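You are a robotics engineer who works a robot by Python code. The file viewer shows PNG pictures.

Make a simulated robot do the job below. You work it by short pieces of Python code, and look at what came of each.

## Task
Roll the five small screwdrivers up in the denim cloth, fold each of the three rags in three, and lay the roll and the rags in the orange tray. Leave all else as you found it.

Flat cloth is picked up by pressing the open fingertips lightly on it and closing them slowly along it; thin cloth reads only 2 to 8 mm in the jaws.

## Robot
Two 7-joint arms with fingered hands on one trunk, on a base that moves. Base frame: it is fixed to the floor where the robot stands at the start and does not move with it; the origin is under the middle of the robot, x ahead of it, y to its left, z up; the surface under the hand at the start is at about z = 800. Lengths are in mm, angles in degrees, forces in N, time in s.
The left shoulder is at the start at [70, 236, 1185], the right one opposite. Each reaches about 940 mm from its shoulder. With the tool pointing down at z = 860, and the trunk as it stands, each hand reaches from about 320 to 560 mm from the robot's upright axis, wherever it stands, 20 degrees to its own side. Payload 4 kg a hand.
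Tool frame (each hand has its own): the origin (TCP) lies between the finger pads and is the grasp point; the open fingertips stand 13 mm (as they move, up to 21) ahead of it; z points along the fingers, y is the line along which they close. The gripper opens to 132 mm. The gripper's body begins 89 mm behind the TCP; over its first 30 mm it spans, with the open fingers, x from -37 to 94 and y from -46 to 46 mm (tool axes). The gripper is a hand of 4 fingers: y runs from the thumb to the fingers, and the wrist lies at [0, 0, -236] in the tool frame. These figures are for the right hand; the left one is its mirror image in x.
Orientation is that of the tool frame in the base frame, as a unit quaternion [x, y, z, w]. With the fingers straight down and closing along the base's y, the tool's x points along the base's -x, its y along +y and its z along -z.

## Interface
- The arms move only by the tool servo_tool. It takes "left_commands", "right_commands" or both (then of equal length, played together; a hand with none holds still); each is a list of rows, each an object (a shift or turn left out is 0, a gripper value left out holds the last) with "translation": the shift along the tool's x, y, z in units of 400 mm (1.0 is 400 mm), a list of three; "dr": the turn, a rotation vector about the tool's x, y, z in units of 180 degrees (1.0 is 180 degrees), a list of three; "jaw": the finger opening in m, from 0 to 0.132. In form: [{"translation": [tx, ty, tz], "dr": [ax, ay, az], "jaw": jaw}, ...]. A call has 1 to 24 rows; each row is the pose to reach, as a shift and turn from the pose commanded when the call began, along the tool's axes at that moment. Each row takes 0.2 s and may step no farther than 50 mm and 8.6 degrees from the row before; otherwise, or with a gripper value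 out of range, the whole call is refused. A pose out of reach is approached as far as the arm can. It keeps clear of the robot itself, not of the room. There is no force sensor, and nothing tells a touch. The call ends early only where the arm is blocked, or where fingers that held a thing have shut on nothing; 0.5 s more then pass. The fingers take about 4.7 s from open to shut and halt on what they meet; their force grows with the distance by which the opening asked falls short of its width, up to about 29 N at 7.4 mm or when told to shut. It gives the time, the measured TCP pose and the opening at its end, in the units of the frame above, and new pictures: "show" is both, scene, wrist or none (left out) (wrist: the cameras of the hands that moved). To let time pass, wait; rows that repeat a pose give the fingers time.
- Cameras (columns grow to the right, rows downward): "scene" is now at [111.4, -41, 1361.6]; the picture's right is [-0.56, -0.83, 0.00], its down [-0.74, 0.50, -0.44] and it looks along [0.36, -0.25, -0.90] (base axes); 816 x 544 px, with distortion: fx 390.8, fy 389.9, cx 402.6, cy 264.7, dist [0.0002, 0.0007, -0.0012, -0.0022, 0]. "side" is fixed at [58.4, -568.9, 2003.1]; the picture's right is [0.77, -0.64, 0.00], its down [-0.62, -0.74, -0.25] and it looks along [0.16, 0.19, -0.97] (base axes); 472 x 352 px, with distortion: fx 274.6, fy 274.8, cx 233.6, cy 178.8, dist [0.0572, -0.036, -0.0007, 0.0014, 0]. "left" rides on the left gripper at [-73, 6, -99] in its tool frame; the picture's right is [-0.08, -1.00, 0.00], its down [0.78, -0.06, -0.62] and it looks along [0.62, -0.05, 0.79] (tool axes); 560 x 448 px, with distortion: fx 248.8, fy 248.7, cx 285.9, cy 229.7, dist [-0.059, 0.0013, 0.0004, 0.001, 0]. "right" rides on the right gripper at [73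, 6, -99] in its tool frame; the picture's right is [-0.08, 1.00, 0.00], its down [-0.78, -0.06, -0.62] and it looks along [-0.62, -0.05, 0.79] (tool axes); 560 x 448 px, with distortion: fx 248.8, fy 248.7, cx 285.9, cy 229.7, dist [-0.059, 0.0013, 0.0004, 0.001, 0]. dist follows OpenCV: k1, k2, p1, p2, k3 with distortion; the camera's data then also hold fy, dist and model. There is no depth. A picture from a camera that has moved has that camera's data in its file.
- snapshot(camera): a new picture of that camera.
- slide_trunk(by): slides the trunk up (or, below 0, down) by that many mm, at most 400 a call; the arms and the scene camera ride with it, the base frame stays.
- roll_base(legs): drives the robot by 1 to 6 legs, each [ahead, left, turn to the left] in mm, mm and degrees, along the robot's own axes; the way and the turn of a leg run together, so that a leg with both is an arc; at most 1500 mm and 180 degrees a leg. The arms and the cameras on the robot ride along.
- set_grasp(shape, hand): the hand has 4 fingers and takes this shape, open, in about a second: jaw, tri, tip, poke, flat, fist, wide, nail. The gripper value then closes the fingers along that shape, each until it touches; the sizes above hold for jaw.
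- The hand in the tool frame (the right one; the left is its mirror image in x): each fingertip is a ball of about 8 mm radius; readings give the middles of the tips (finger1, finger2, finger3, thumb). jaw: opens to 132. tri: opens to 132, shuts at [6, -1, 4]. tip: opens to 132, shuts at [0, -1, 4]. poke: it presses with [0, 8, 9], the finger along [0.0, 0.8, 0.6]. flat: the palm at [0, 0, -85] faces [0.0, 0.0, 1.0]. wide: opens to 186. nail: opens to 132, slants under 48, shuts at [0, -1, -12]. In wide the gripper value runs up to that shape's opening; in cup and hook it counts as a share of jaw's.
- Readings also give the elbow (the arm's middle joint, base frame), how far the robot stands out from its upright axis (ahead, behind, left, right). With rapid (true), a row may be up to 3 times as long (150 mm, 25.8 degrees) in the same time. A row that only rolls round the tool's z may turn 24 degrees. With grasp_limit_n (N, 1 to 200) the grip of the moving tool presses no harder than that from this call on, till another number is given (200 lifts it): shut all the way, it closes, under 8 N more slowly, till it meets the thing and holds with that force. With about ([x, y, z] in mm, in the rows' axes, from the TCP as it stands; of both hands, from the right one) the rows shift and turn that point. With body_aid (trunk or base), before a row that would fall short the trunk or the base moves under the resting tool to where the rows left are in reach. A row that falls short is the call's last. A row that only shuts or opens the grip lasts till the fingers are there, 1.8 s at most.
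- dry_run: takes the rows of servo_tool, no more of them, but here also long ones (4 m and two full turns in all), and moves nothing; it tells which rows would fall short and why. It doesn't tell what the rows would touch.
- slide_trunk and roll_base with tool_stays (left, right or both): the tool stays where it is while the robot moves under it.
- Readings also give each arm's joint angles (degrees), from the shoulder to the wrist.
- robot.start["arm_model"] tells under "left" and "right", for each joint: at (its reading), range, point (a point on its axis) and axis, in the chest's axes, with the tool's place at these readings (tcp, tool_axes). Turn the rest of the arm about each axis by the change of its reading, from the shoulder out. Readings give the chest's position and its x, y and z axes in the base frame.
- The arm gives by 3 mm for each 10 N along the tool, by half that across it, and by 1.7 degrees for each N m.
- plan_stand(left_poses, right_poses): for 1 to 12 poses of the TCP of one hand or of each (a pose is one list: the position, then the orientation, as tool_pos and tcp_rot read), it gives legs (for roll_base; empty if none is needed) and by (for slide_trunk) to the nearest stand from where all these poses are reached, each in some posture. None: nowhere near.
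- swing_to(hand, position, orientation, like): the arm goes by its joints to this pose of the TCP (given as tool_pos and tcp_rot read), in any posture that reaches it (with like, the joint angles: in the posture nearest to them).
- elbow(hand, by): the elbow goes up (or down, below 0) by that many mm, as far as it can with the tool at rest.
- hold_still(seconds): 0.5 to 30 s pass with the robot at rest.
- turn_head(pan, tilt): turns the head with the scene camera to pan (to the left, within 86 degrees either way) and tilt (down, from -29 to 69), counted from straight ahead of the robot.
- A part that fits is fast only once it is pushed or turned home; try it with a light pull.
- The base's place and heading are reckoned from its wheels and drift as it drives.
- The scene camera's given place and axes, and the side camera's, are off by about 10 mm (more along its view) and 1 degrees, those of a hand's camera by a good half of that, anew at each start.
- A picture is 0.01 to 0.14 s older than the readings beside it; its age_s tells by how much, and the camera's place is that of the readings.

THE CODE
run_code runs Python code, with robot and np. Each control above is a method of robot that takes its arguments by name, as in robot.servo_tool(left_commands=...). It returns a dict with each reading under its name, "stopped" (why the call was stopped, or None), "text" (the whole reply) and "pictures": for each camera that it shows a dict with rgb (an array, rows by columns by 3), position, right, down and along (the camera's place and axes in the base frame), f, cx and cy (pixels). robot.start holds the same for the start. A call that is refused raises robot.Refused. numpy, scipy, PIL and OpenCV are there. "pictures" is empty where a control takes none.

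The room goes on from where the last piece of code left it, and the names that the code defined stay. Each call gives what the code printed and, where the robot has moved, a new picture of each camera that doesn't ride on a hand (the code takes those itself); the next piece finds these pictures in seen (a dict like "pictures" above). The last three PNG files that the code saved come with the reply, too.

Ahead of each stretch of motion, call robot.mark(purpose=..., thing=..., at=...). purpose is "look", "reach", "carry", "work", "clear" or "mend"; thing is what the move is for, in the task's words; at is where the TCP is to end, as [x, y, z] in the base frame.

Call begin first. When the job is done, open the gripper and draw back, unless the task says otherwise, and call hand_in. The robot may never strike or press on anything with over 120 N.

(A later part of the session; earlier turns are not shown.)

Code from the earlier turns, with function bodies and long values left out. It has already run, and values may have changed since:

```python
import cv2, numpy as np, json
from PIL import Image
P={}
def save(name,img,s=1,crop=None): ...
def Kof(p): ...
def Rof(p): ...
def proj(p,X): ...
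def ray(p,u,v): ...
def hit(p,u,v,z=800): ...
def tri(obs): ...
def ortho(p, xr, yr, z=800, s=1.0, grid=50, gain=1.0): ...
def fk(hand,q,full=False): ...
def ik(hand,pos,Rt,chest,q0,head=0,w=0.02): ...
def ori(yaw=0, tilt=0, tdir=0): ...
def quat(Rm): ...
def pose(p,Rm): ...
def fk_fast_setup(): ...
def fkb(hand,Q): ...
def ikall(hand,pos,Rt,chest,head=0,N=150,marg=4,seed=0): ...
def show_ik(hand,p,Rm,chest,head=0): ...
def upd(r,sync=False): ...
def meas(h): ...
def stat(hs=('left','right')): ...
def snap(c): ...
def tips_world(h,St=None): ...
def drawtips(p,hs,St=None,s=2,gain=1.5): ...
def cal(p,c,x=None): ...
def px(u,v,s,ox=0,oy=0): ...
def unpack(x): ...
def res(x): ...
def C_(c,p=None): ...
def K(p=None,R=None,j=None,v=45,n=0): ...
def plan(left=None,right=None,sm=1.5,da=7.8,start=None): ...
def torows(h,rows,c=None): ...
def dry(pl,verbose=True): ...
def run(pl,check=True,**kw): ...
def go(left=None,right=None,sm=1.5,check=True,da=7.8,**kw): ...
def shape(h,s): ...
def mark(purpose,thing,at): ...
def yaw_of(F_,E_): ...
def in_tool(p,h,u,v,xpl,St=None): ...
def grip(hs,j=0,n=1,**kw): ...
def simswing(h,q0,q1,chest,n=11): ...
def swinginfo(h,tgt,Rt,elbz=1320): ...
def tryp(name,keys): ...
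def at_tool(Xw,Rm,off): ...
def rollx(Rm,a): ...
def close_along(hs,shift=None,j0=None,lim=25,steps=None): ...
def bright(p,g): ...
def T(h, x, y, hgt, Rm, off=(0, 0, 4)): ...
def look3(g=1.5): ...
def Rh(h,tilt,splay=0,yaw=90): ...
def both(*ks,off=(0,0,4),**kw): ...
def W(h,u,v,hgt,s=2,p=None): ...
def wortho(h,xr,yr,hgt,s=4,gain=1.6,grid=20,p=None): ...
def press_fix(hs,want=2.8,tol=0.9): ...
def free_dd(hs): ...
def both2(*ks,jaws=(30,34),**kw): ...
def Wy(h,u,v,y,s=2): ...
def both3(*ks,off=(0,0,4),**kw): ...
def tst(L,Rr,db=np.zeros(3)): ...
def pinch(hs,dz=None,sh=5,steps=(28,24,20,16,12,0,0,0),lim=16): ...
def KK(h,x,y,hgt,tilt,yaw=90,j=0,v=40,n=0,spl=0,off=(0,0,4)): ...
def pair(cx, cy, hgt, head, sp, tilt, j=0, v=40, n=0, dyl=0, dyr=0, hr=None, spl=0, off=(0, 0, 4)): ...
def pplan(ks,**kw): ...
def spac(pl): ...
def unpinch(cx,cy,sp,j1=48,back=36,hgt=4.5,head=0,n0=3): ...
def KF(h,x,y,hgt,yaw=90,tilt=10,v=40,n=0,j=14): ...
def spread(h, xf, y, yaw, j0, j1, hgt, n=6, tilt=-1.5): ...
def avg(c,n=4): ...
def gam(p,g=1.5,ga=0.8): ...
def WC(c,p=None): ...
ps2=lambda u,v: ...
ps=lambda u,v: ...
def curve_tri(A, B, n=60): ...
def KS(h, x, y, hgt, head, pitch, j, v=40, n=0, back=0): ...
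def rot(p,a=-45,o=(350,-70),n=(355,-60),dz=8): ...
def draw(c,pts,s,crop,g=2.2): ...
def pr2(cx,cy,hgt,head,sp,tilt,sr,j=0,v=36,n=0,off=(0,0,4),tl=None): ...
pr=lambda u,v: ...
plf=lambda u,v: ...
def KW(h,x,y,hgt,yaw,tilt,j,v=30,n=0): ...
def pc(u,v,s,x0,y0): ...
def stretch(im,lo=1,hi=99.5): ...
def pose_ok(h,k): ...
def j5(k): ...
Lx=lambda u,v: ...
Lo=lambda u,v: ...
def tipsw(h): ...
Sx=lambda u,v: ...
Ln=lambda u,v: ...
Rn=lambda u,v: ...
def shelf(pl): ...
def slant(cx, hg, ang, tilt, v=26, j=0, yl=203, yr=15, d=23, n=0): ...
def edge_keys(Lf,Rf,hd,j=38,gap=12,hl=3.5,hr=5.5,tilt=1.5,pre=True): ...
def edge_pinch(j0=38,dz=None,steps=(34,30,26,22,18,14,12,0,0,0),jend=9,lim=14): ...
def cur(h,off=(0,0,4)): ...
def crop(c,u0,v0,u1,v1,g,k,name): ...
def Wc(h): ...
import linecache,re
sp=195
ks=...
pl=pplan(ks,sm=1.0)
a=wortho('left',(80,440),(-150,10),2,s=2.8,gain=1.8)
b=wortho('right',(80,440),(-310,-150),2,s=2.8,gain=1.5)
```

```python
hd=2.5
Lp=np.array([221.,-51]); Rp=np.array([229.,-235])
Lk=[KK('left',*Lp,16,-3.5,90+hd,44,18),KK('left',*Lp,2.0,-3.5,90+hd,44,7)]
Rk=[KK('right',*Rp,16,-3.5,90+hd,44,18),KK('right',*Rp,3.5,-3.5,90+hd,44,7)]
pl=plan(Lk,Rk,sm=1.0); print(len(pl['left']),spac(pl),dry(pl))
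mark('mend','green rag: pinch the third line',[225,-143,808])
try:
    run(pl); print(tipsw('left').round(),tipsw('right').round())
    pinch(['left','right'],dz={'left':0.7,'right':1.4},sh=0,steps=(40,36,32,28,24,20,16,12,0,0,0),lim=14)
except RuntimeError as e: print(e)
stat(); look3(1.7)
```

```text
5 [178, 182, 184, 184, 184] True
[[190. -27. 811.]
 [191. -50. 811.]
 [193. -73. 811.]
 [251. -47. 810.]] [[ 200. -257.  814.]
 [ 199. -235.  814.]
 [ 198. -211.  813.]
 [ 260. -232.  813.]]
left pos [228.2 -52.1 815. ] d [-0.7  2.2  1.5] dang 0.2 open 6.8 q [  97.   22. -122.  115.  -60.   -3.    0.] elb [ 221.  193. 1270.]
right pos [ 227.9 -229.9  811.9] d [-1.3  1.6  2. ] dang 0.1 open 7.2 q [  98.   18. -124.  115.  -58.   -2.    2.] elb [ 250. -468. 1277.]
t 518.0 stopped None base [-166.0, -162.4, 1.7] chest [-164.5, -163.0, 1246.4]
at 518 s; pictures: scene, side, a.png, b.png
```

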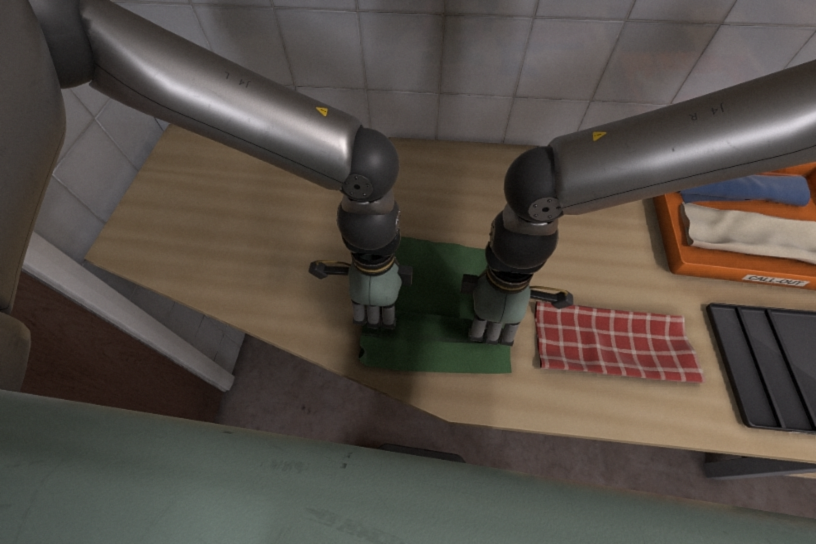

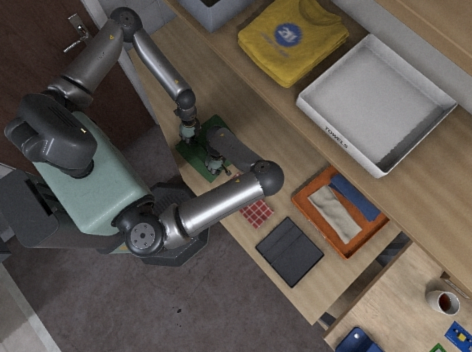

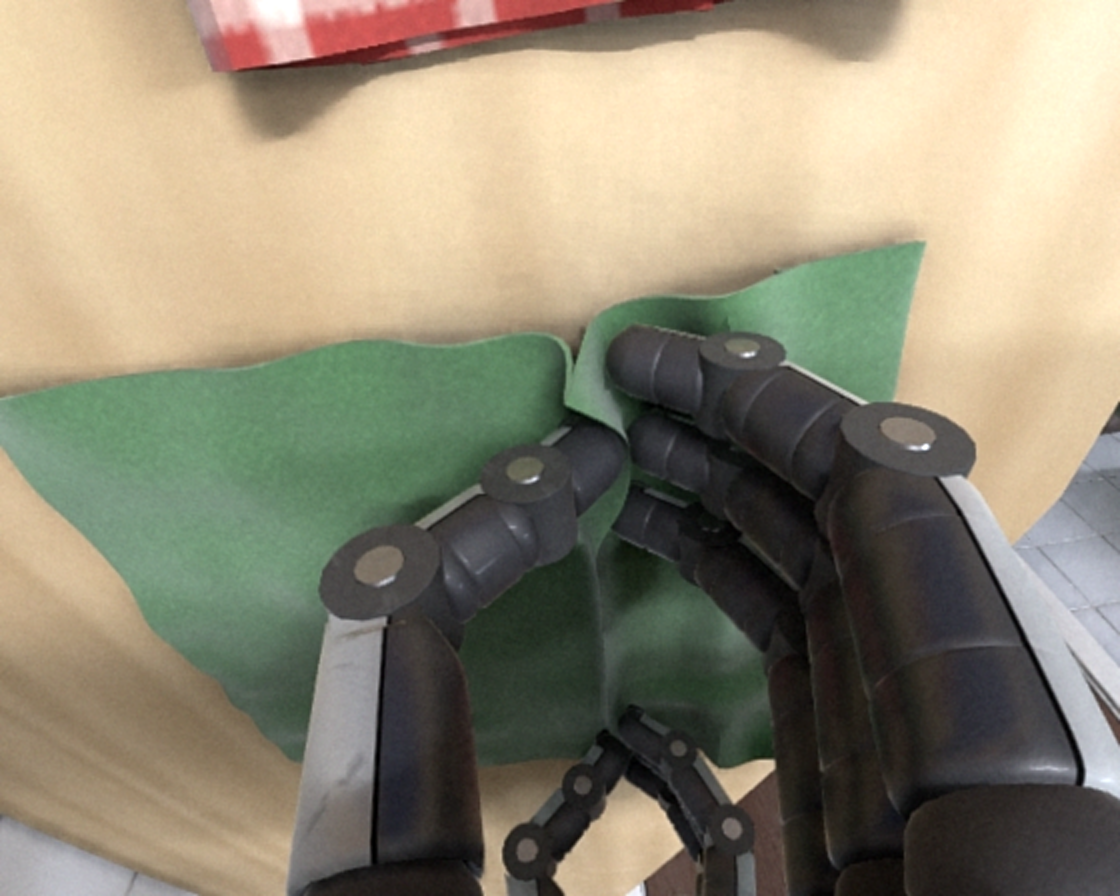

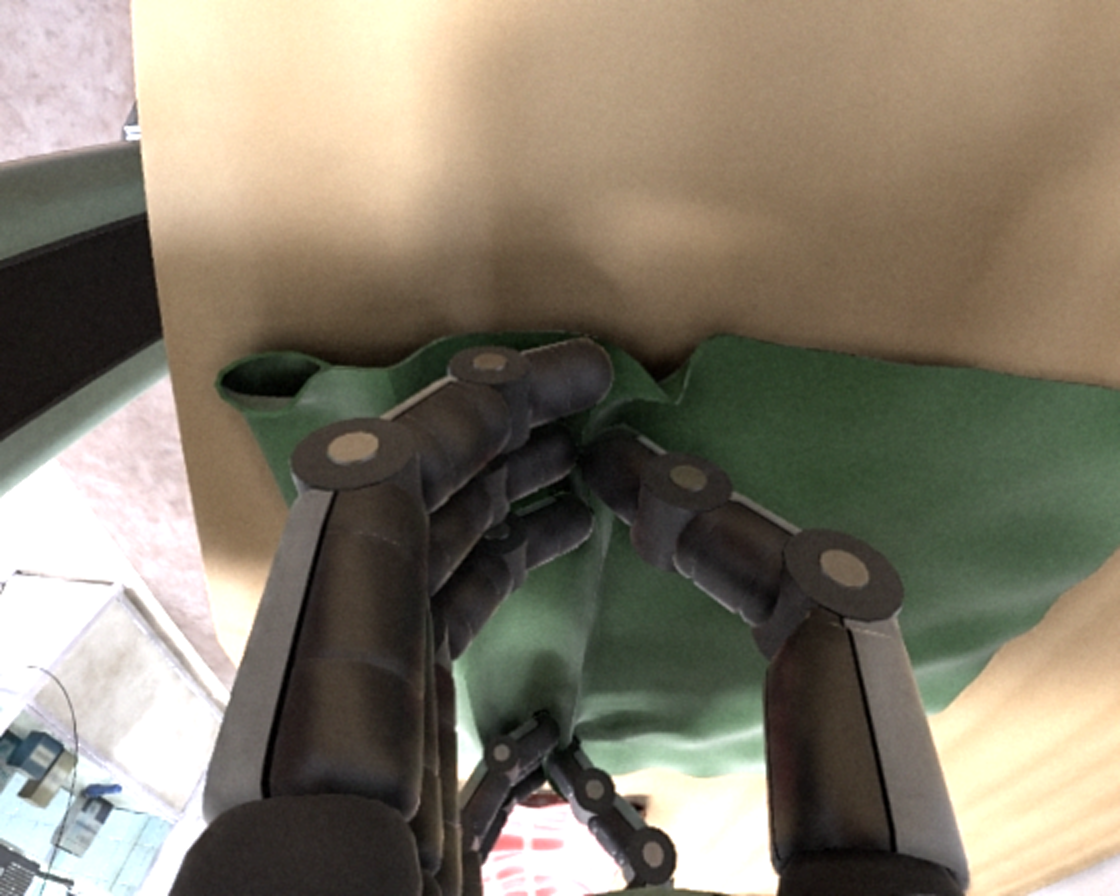

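```python
sp0=np.linalg.norm(Lp-Rp)
ks=[pair(226,-143,30,2.5,sp0+0.5,0,0,14),pair(250,-146,115,2.5,sp0+2,11,0,26),pair(280,-152,195,2,sp0+3,21,0,28),pair(296,-160,244,1.7,sp0+3,28,0,22)]
pl=pplan(ks,sm=1.5); print(len(pl['left']),shelf(pl),dry(pl), j5(ks[-1][0]))
mark('carry','green rag',[296,-160,1048])
try: run(pl)
except RuntimeError as e: print(e)
stat(); look3(1.6)
save('c.png',bright(P['scene'],2.0),3,crop=(280,60,640,340))
```

```text
13 {'left': 117, 'right': 120} True [ 151.  -74. 1332.]
left pos [ 298.1  -68.4 1055.2] d [-0.9  1.4  0.9] dang 0.2 open 0.4 q [ 130.   21. -111.  134.  -70.   -4.   20.] elb [ 155.  183. 1451.]
right pos [ 296.2 -248.8 1049.3] d [-0.7  1.3  0.8] dang 0.2 open 1.1 q [ 130.   25. -112.  137.  -70.   -5.   20.] elb [ 173. -507. 1448.]
t 521.0 stopped None base [-166.0, -162.4, 1.7] chest [-164.6, -163.3, 1246.8]
at 522 s; pictures: scene, side, a.png, b.png, c.png
```

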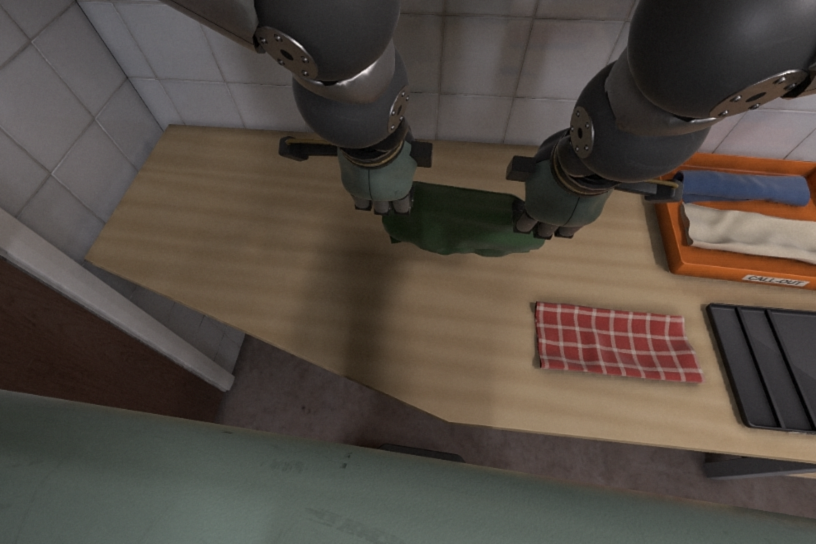

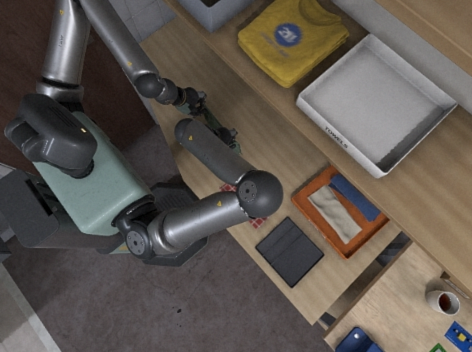

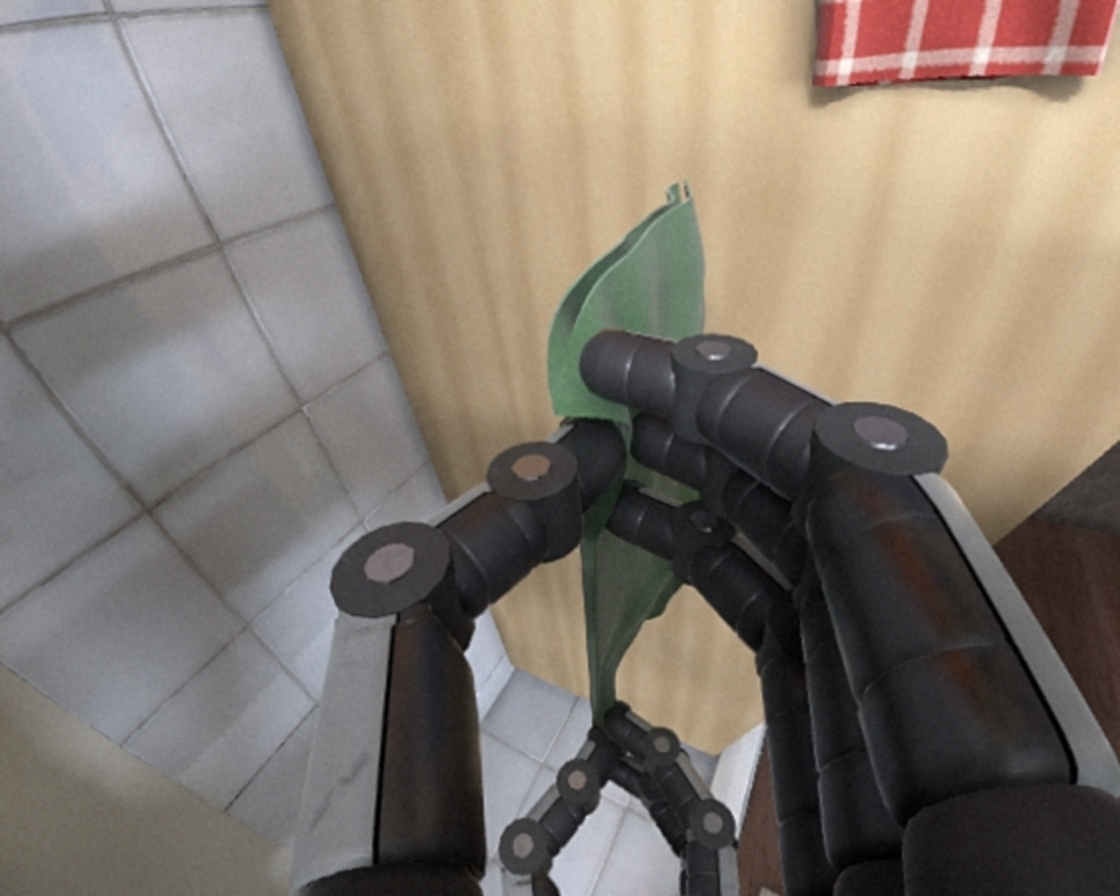

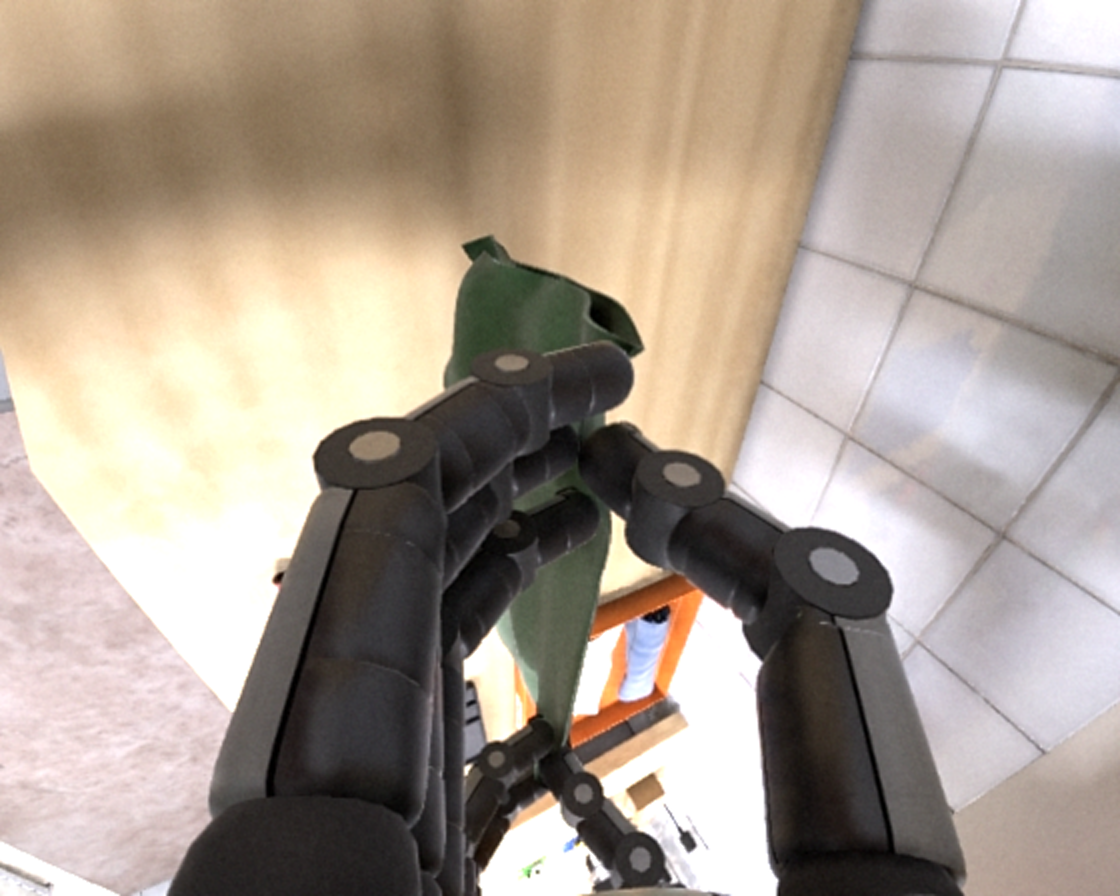

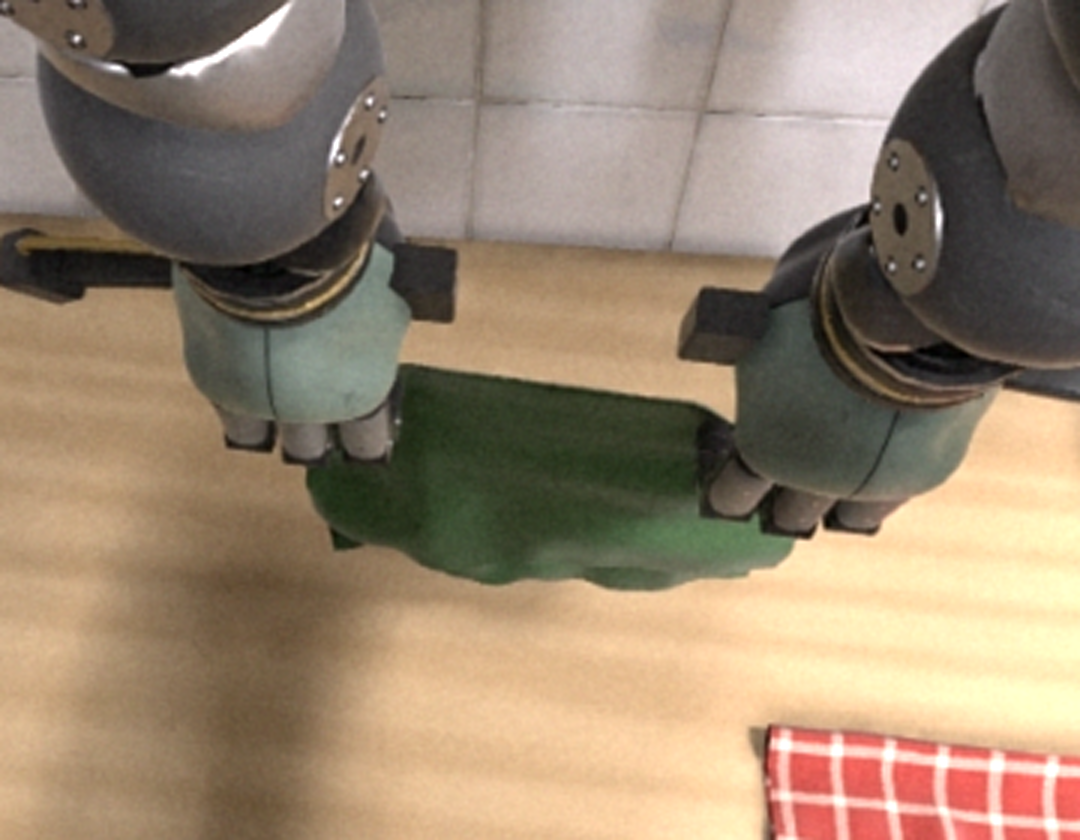

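```python
avg('left',4); avg('right',4); avg('scene',4)
crop('left',210,105,335,205,2.2,9,'b.png'); crop('right',265,80,365,215,1.4,8,'a.png'); crop('scene',370,170,560,270,2.6,6,'c.png')
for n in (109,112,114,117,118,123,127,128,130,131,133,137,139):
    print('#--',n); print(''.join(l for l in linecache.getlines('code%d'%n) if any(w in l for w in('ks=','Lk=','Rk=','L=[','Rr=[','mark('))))
```

```text
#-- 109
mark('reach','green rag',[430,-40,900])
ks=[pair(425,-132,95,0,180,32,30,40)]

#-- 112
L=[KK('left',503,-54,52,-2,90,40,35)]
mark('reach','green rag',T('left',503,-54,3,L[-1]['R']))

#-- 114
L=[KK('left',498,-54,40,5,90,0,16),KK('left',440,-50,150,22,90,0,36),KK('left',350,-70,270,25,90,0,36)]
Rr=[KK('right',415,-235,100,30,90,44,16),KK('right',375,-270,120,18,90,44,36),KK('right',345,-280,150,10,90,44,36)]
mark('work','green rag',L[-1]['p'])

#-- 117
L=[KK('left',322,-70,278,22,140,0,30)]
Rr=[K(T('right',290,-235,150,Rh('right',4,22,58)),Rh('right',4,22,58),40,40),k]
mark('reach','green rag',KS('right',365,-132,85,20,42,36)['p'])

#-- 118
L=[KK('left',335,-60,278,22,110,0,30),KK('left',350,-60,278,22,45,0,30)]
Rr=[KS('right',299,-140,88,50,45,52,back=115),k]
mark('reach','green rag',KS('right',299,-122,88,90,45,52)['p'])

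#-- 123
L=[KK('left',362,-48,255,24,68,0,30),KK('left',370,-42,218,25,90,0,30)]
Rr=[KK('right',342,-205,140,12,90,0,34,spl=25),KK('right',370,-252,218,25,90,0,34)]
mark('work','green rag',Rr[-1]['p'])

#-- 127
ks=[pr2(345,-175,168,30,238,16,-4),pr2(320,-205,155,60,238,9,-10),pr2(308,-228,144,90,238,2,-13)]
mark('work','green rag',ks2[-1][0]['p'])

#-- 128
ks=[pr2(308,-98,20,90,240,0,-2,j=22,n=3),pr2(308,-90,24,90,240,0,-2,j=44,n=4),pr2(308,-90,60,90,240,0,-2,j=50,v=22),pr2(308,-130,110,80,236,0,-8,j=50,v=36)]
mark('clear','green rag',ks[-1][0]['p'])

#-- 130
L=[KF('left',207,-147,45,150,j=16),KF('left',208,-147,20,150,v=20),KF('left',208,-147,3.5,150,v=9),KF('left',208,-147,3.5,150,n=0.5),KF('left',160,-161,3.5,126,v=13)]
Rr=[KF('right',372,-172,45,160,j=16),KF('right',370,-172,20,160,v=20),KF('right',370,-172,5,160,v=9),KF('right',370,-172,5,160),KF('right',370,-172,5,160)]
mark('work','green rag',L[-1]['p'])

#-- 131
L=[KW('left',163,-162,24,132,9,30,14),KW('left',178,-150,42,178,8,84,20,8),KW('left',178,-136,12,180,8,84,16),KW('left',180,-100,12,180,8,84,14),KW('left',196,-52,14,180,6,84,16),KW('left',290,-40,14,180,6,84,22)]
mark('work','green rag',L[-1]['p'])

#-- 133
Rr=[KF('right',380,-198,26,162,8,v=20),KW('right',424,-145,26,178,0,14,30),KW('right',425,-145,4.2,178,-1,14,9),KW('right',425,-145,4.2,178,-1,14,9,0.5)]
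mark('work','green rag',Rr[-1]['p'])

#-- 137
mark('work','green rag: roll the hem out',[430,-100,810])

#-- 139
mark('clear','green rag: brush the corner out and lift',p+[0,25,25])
at 522 s; pictures: b.png, a.png, c.png
```

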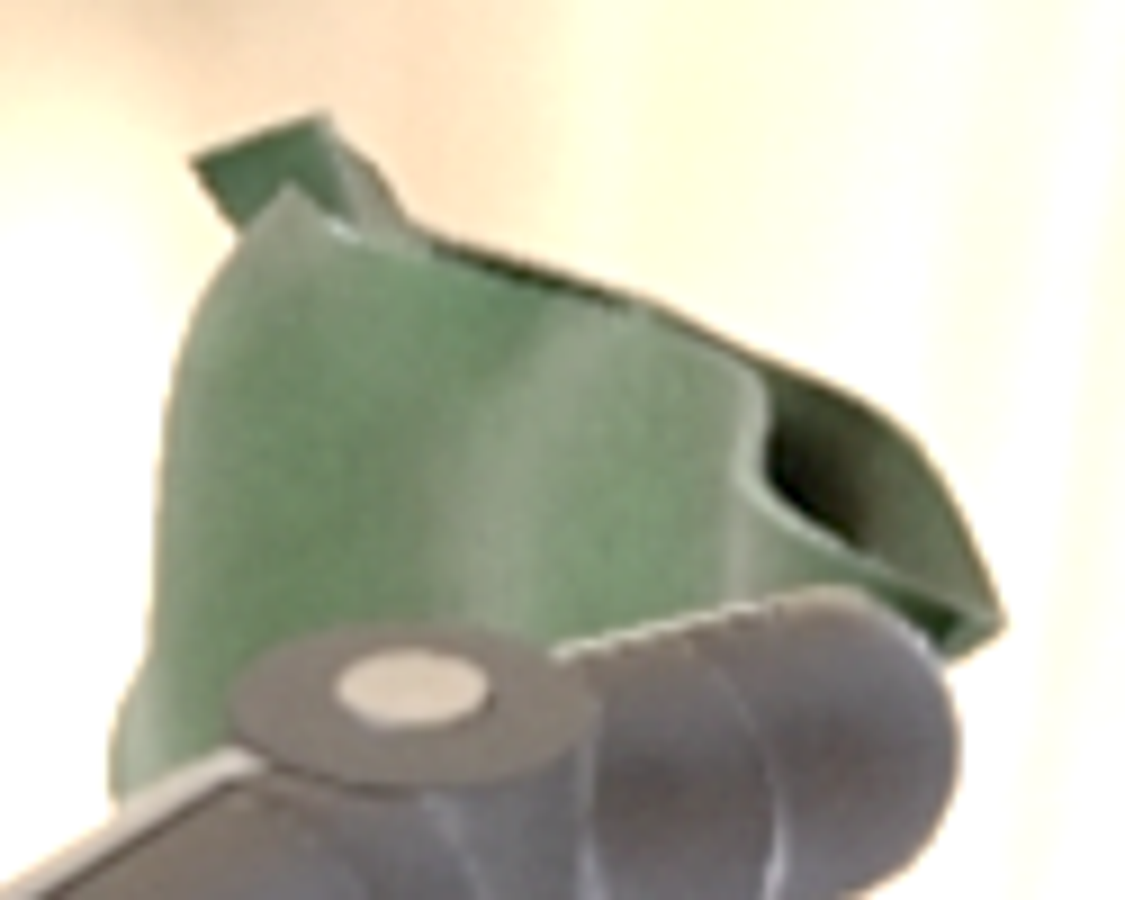

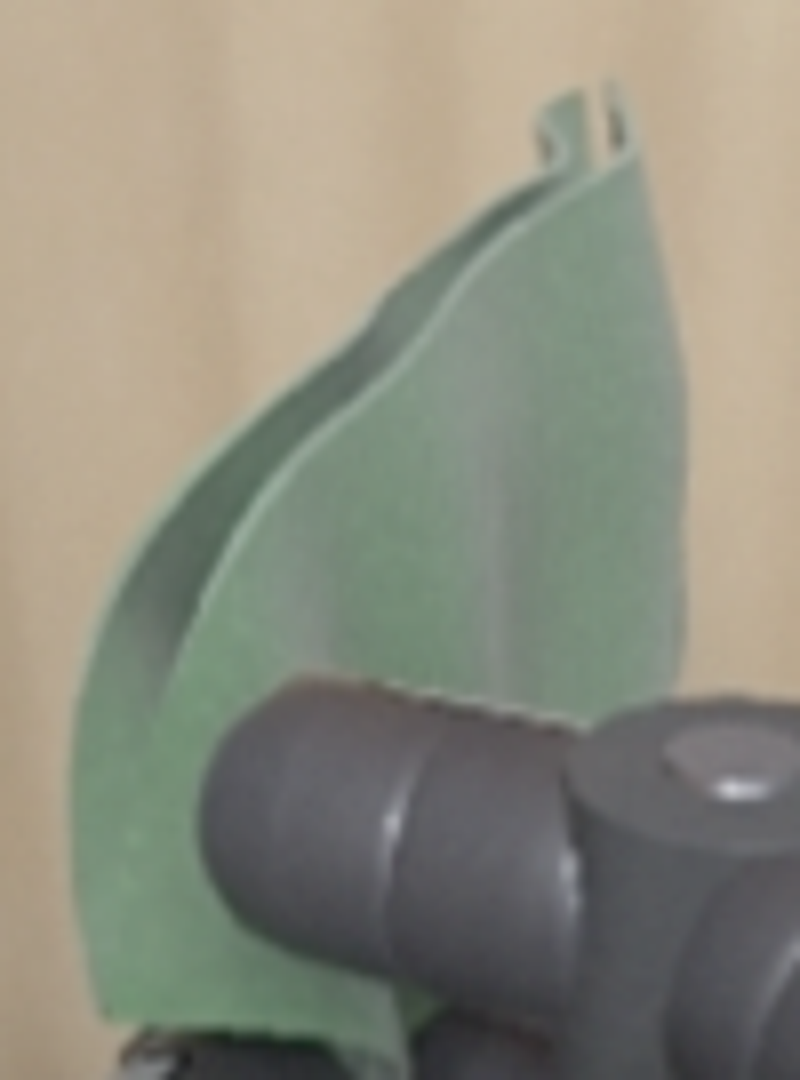

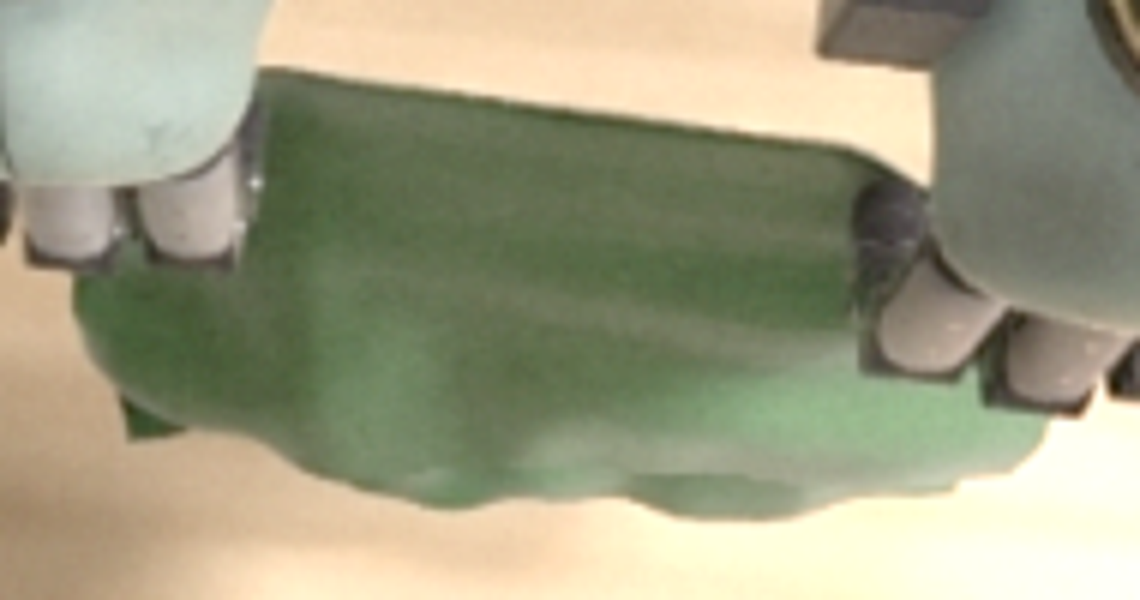

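```python
sc=C_('scene'); R_=Wc('right'); L_=Wc('left')
def s6(u,v): return (sc,370+u/6,170+v/6)
def r8(u,v): return (R_,265+u/8,80+v/8)
def l9(u,v): return (L_,210+u/9,105+v/9)
print('long left corner',tri([s6(130,440),l9(192,162)]))
print('short left',tri([s6(120,395),l9(292,183)]),tri([s6(85,345),l9(292,183)]))
for nm,q in(('tab',r8(610,78)),('knee',r8(635,160)),('long',r8(582,90))):
    for s in[(1048,425),(1015,470),(958,482),(950,490)]:
        print(nm,s,tri([s6(*s),q]))
print(tipsw('left').round(),tipsw('right').round())
```

```text
long left corner (array([311. , -57.4, 895.7]), array([3.4, 3.4]))
short left (array([316. , -55.2, 910.4]), array([2.3, 2.3])) (array([306.7, -48. , 940.7]), array([4.3, 4.3]))
tab (1048, 425) (array([ 317.6, -292. ,  946. ]), array([4.3, 4.3]))
tab (1015, 470) (array([ 323.2, -289.4,  921.3]), array([1.6, 1.6]))
tab (958, 482) (array([ 333.2, -282.9,  895.6]), array([4.1, 4.1]))
tab (950, 490) (array([ 334.8, -282. ,  889.7]), array([3.7, 3.7]))
knee (1048, 425) (array([ 310.9, -288.4,  956.2]), array([3.2, 3.2]))
knee (1015, 470) (array([ 315.5, -285.3,  933.6]), array([0.5, 0.5]))
knee (958, 482) (array([ 324.4, -278.5,  909.8]), array([2.7, 2.7]))
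knee (950, 490) (array([ 325.7, -277.6,  904.4]), array([2.3, 2.3]))
long (1048, 425) (array([ 319.6, -291.6,  944.8]), array([3.1, 3.1]))
long (1015, 470) (array([ 325.3, -288.9,  920.3]), array([0.2, 0.2]))
long (958, 482) (array([ 335.7, -282.3,  894.1]), array([2.5, 2.5]))
long (950, 490) (array([ 337.3, -281.5,  888.2]), array([2.1, 2.1]))
[[ 290.  -43. 1050.]
 [ 282.  -65. 1042.]
 [ 290.  -89. 1047.]
 [ 296.  -66. 1054.]] [[ 296. -275. 1050.]
 [ 288. -253. 1041.]
 [ 293. -229. 1046.]
 [ 301. -251. 1053.]]
at 522 s; pictures: none, as the robot has not moved
```

```python
mark('carry','green rag',[361,-656,1048])
r=robot.roll_base(legs=[[50,-497,0]]); upd(r,sync=True); print(r['stopped'])
stat(); look3(1.3)
save('c.png',ortho(C_('scene'),(250,750),(-1000,-450),z=816,s=2,gain=1.5))
print(cur('left').round(1),cur('right').round(1))
```

```text
None
left pos [ 364.5 -566.  1054.3] d [0. 0. 0.] dang 0.0 open 0.4 q [ 130.   21. -111.  134.  -70.   -4.   20.] elb [ 219. -318. 1451.]
right pos [ 363.4 -746.5 1049.3] d [0. 0. 0.] dang 0.0 open 1.1 q [ 130.   25. -112.  137.  -70.   -5.   20.] elb [  243. -1007.  1448.]
t 525.0 stopped None base [-98.7, -665.8, 2.6] chest [-97.5, -665.0, 1247.1]
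[ 358.7 -562.6  244. ] [ 365.3 -749.9  244.8]
at 525 s; pictures: scene, side, a.png, b.png, c.png
```

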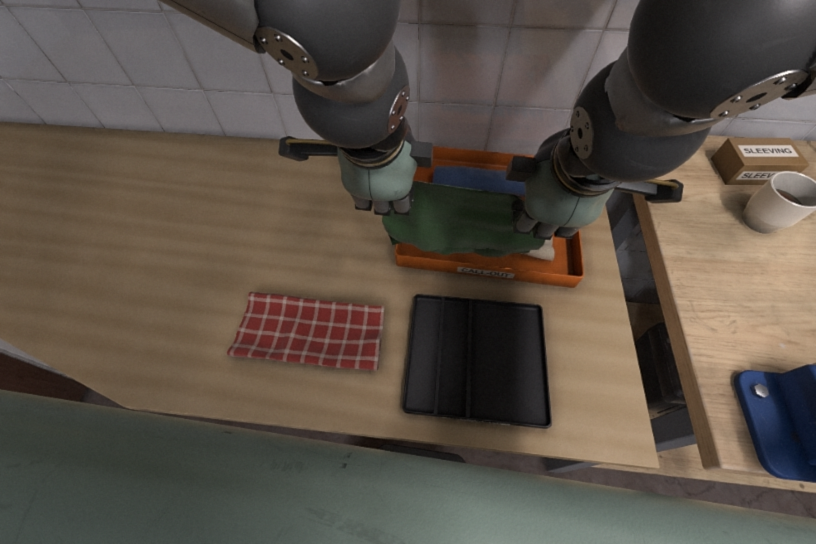

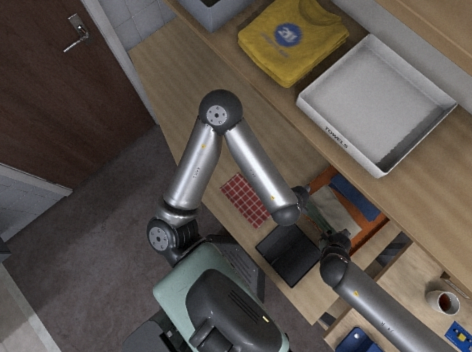

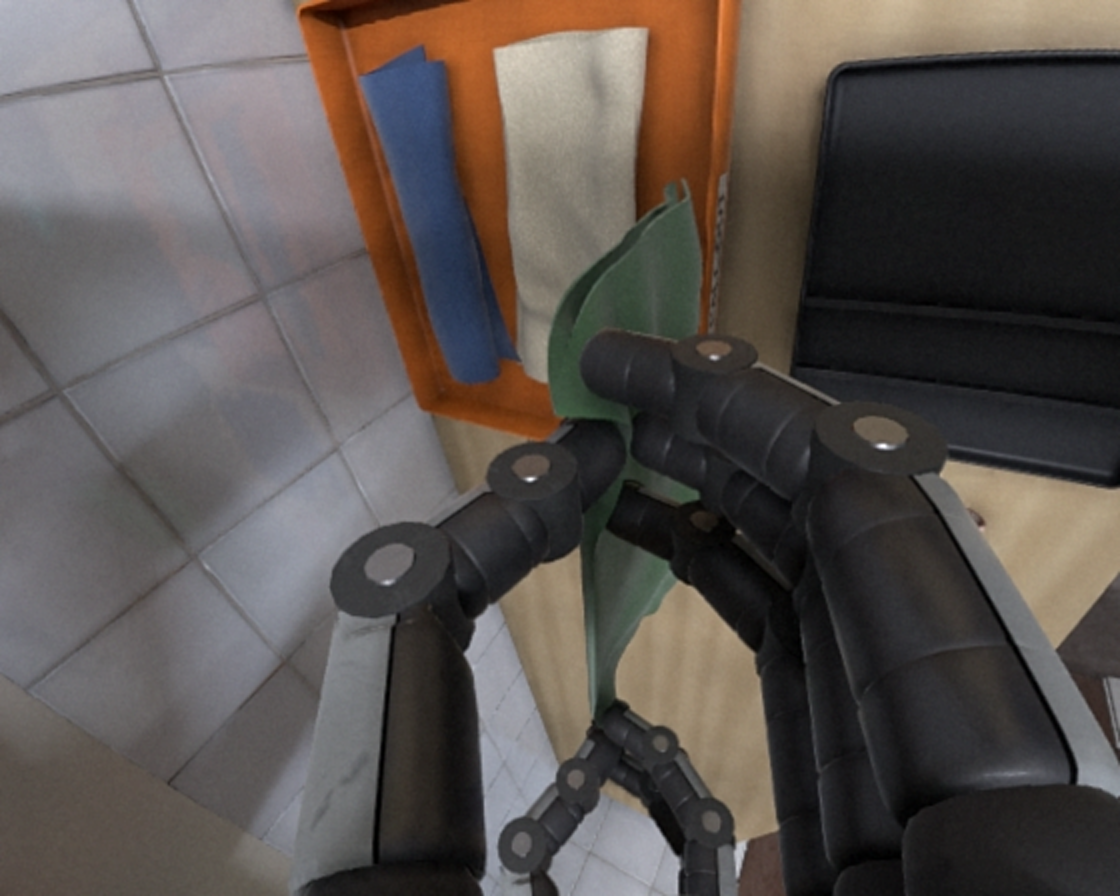

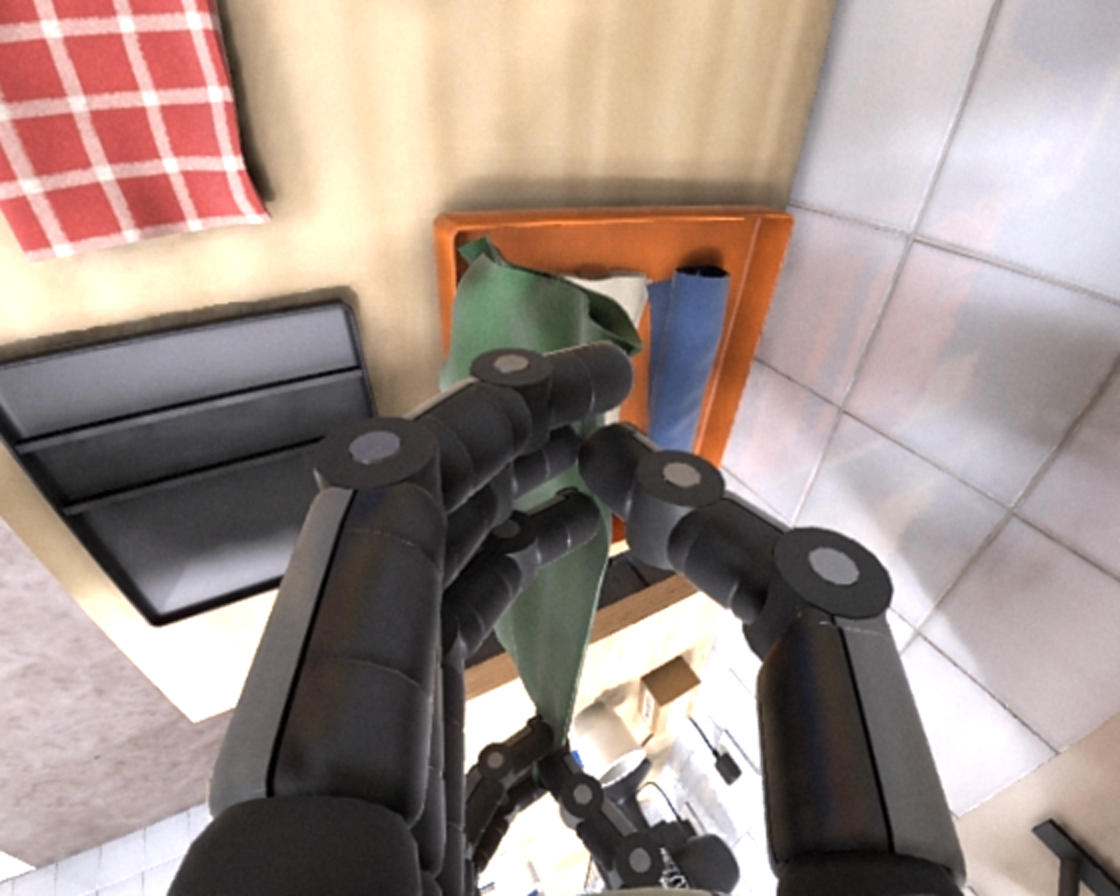

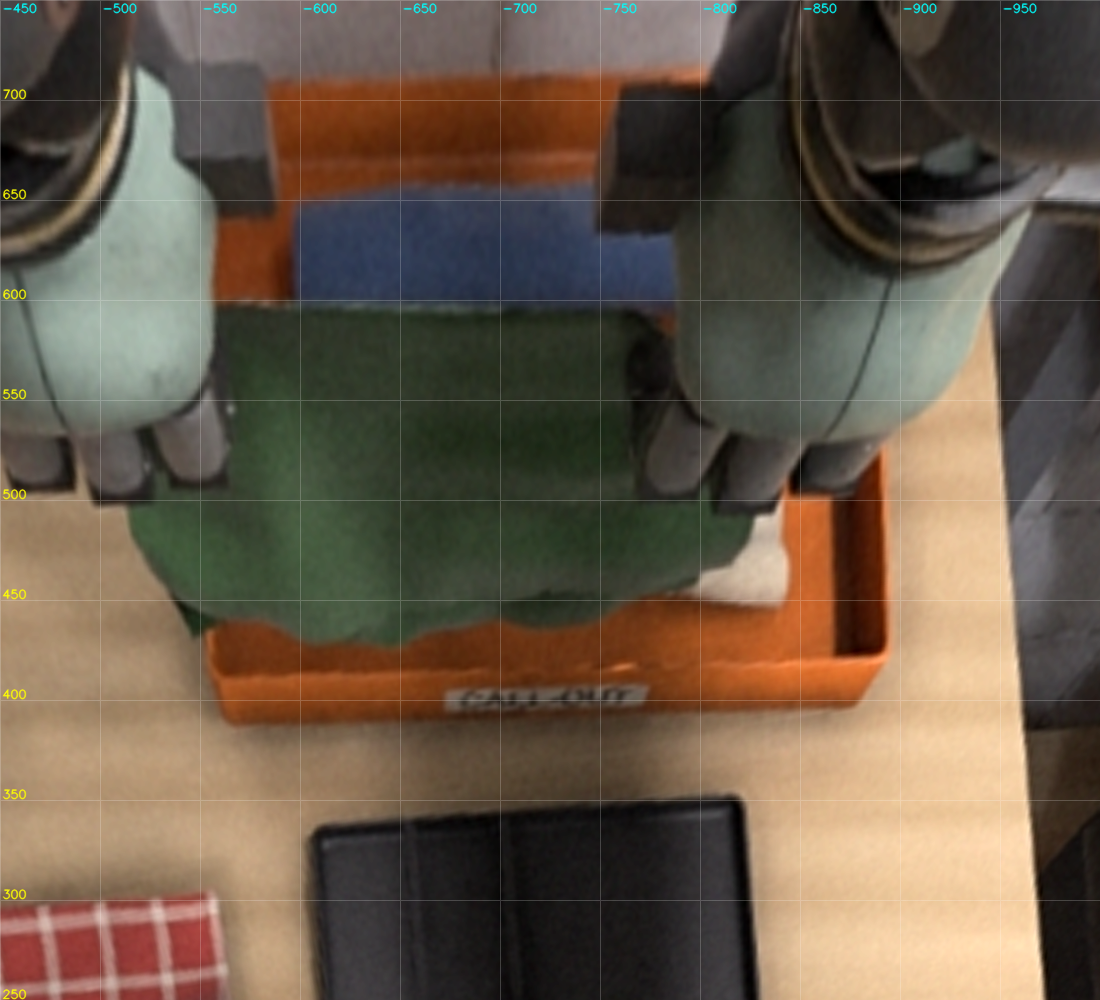

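```python
avg('right',3); avg('left',3)
a=wortho('right',(370,700),(-900,-540),10,s=3,gain=1.4); Image.fromarray(a).save('a.png')
a=wortho('left',(370,700),(-900,-540),10,s=3,gain=1.0); Image.fromarray(a).save('b.png')
```

```text
at 525 s; pictures: a.png, b.png
```

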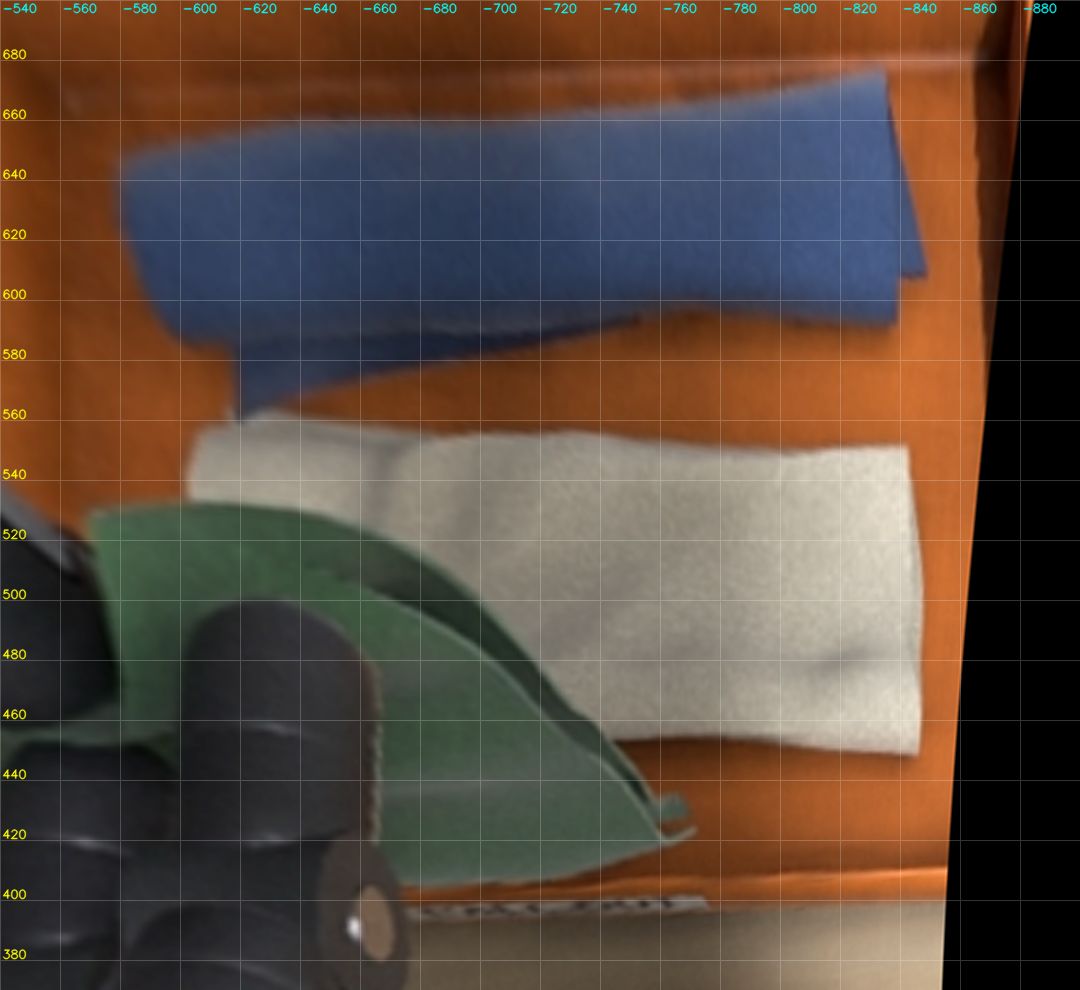

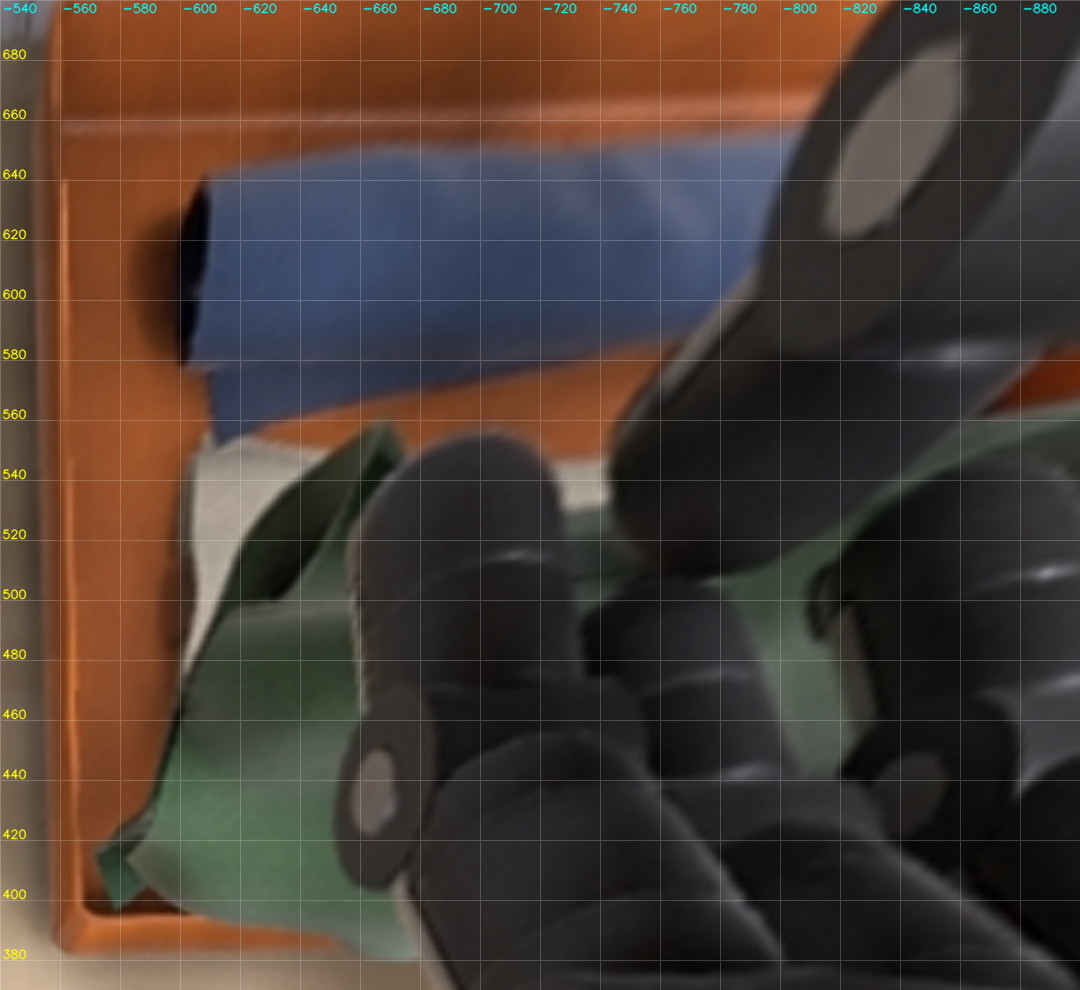

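```python
sp=187; yc=-723; hd=1.5
ks=[pair(410,-700,228,2,sp,34,0,26),pair(436,yc,194,hd,sp,35,0,18),pair(466,yc,177,hd,sp,33,0,14),pair(502,yc+1,153,hd,sp,30,0,18),pair(538,yc+2,121,hd,sp,26,0,18),pair(566,yc+2,93,hd,sp,23,0,14)]
pl=pplan(ks,sm=1.5); print(len(pl['left']),shelf(pl),dry(pl))
mark('carry','green rag: lay its first third on the beige rag',[566,yc+2,897])
try: run(pl)
except RuntimeError as e: print(e)
stat(); look3(1.4)
a=wortho('left',(400,640),(-720,-560),14,s=3.4,gain=1.4); b=wortho('right',(400,640),(-880,-720),14,s=3.4,gain=1.5)
save('c.png',np.hstack([a,b]))
```

```text
18 {'left': 47, 'right': 53} True
left pos [ 570.2 -635.6  903.6] d [ 0.5 -4.7  0.1] dang 0.2 open 0.0 q [ 104.    3. -124.   78.  -54.   -2.  -14.] elb [ 301. -425. 1316.]
right pos [ 566.6 -813.   896.3] d [-0.3 -2.  -1.4] dang 0.3 open 1.1 q [ 104.   28. -122.   93.  -54.  -10.  -26.] elb [  297. -1029.  1307.]
t 529.5 stopped None base [-98.5, -666.3, 2.6] chest [-95.4, -668.2, 1247.0]
at 530 s; pictures: scene, side, a.png, b.png, c.png
```

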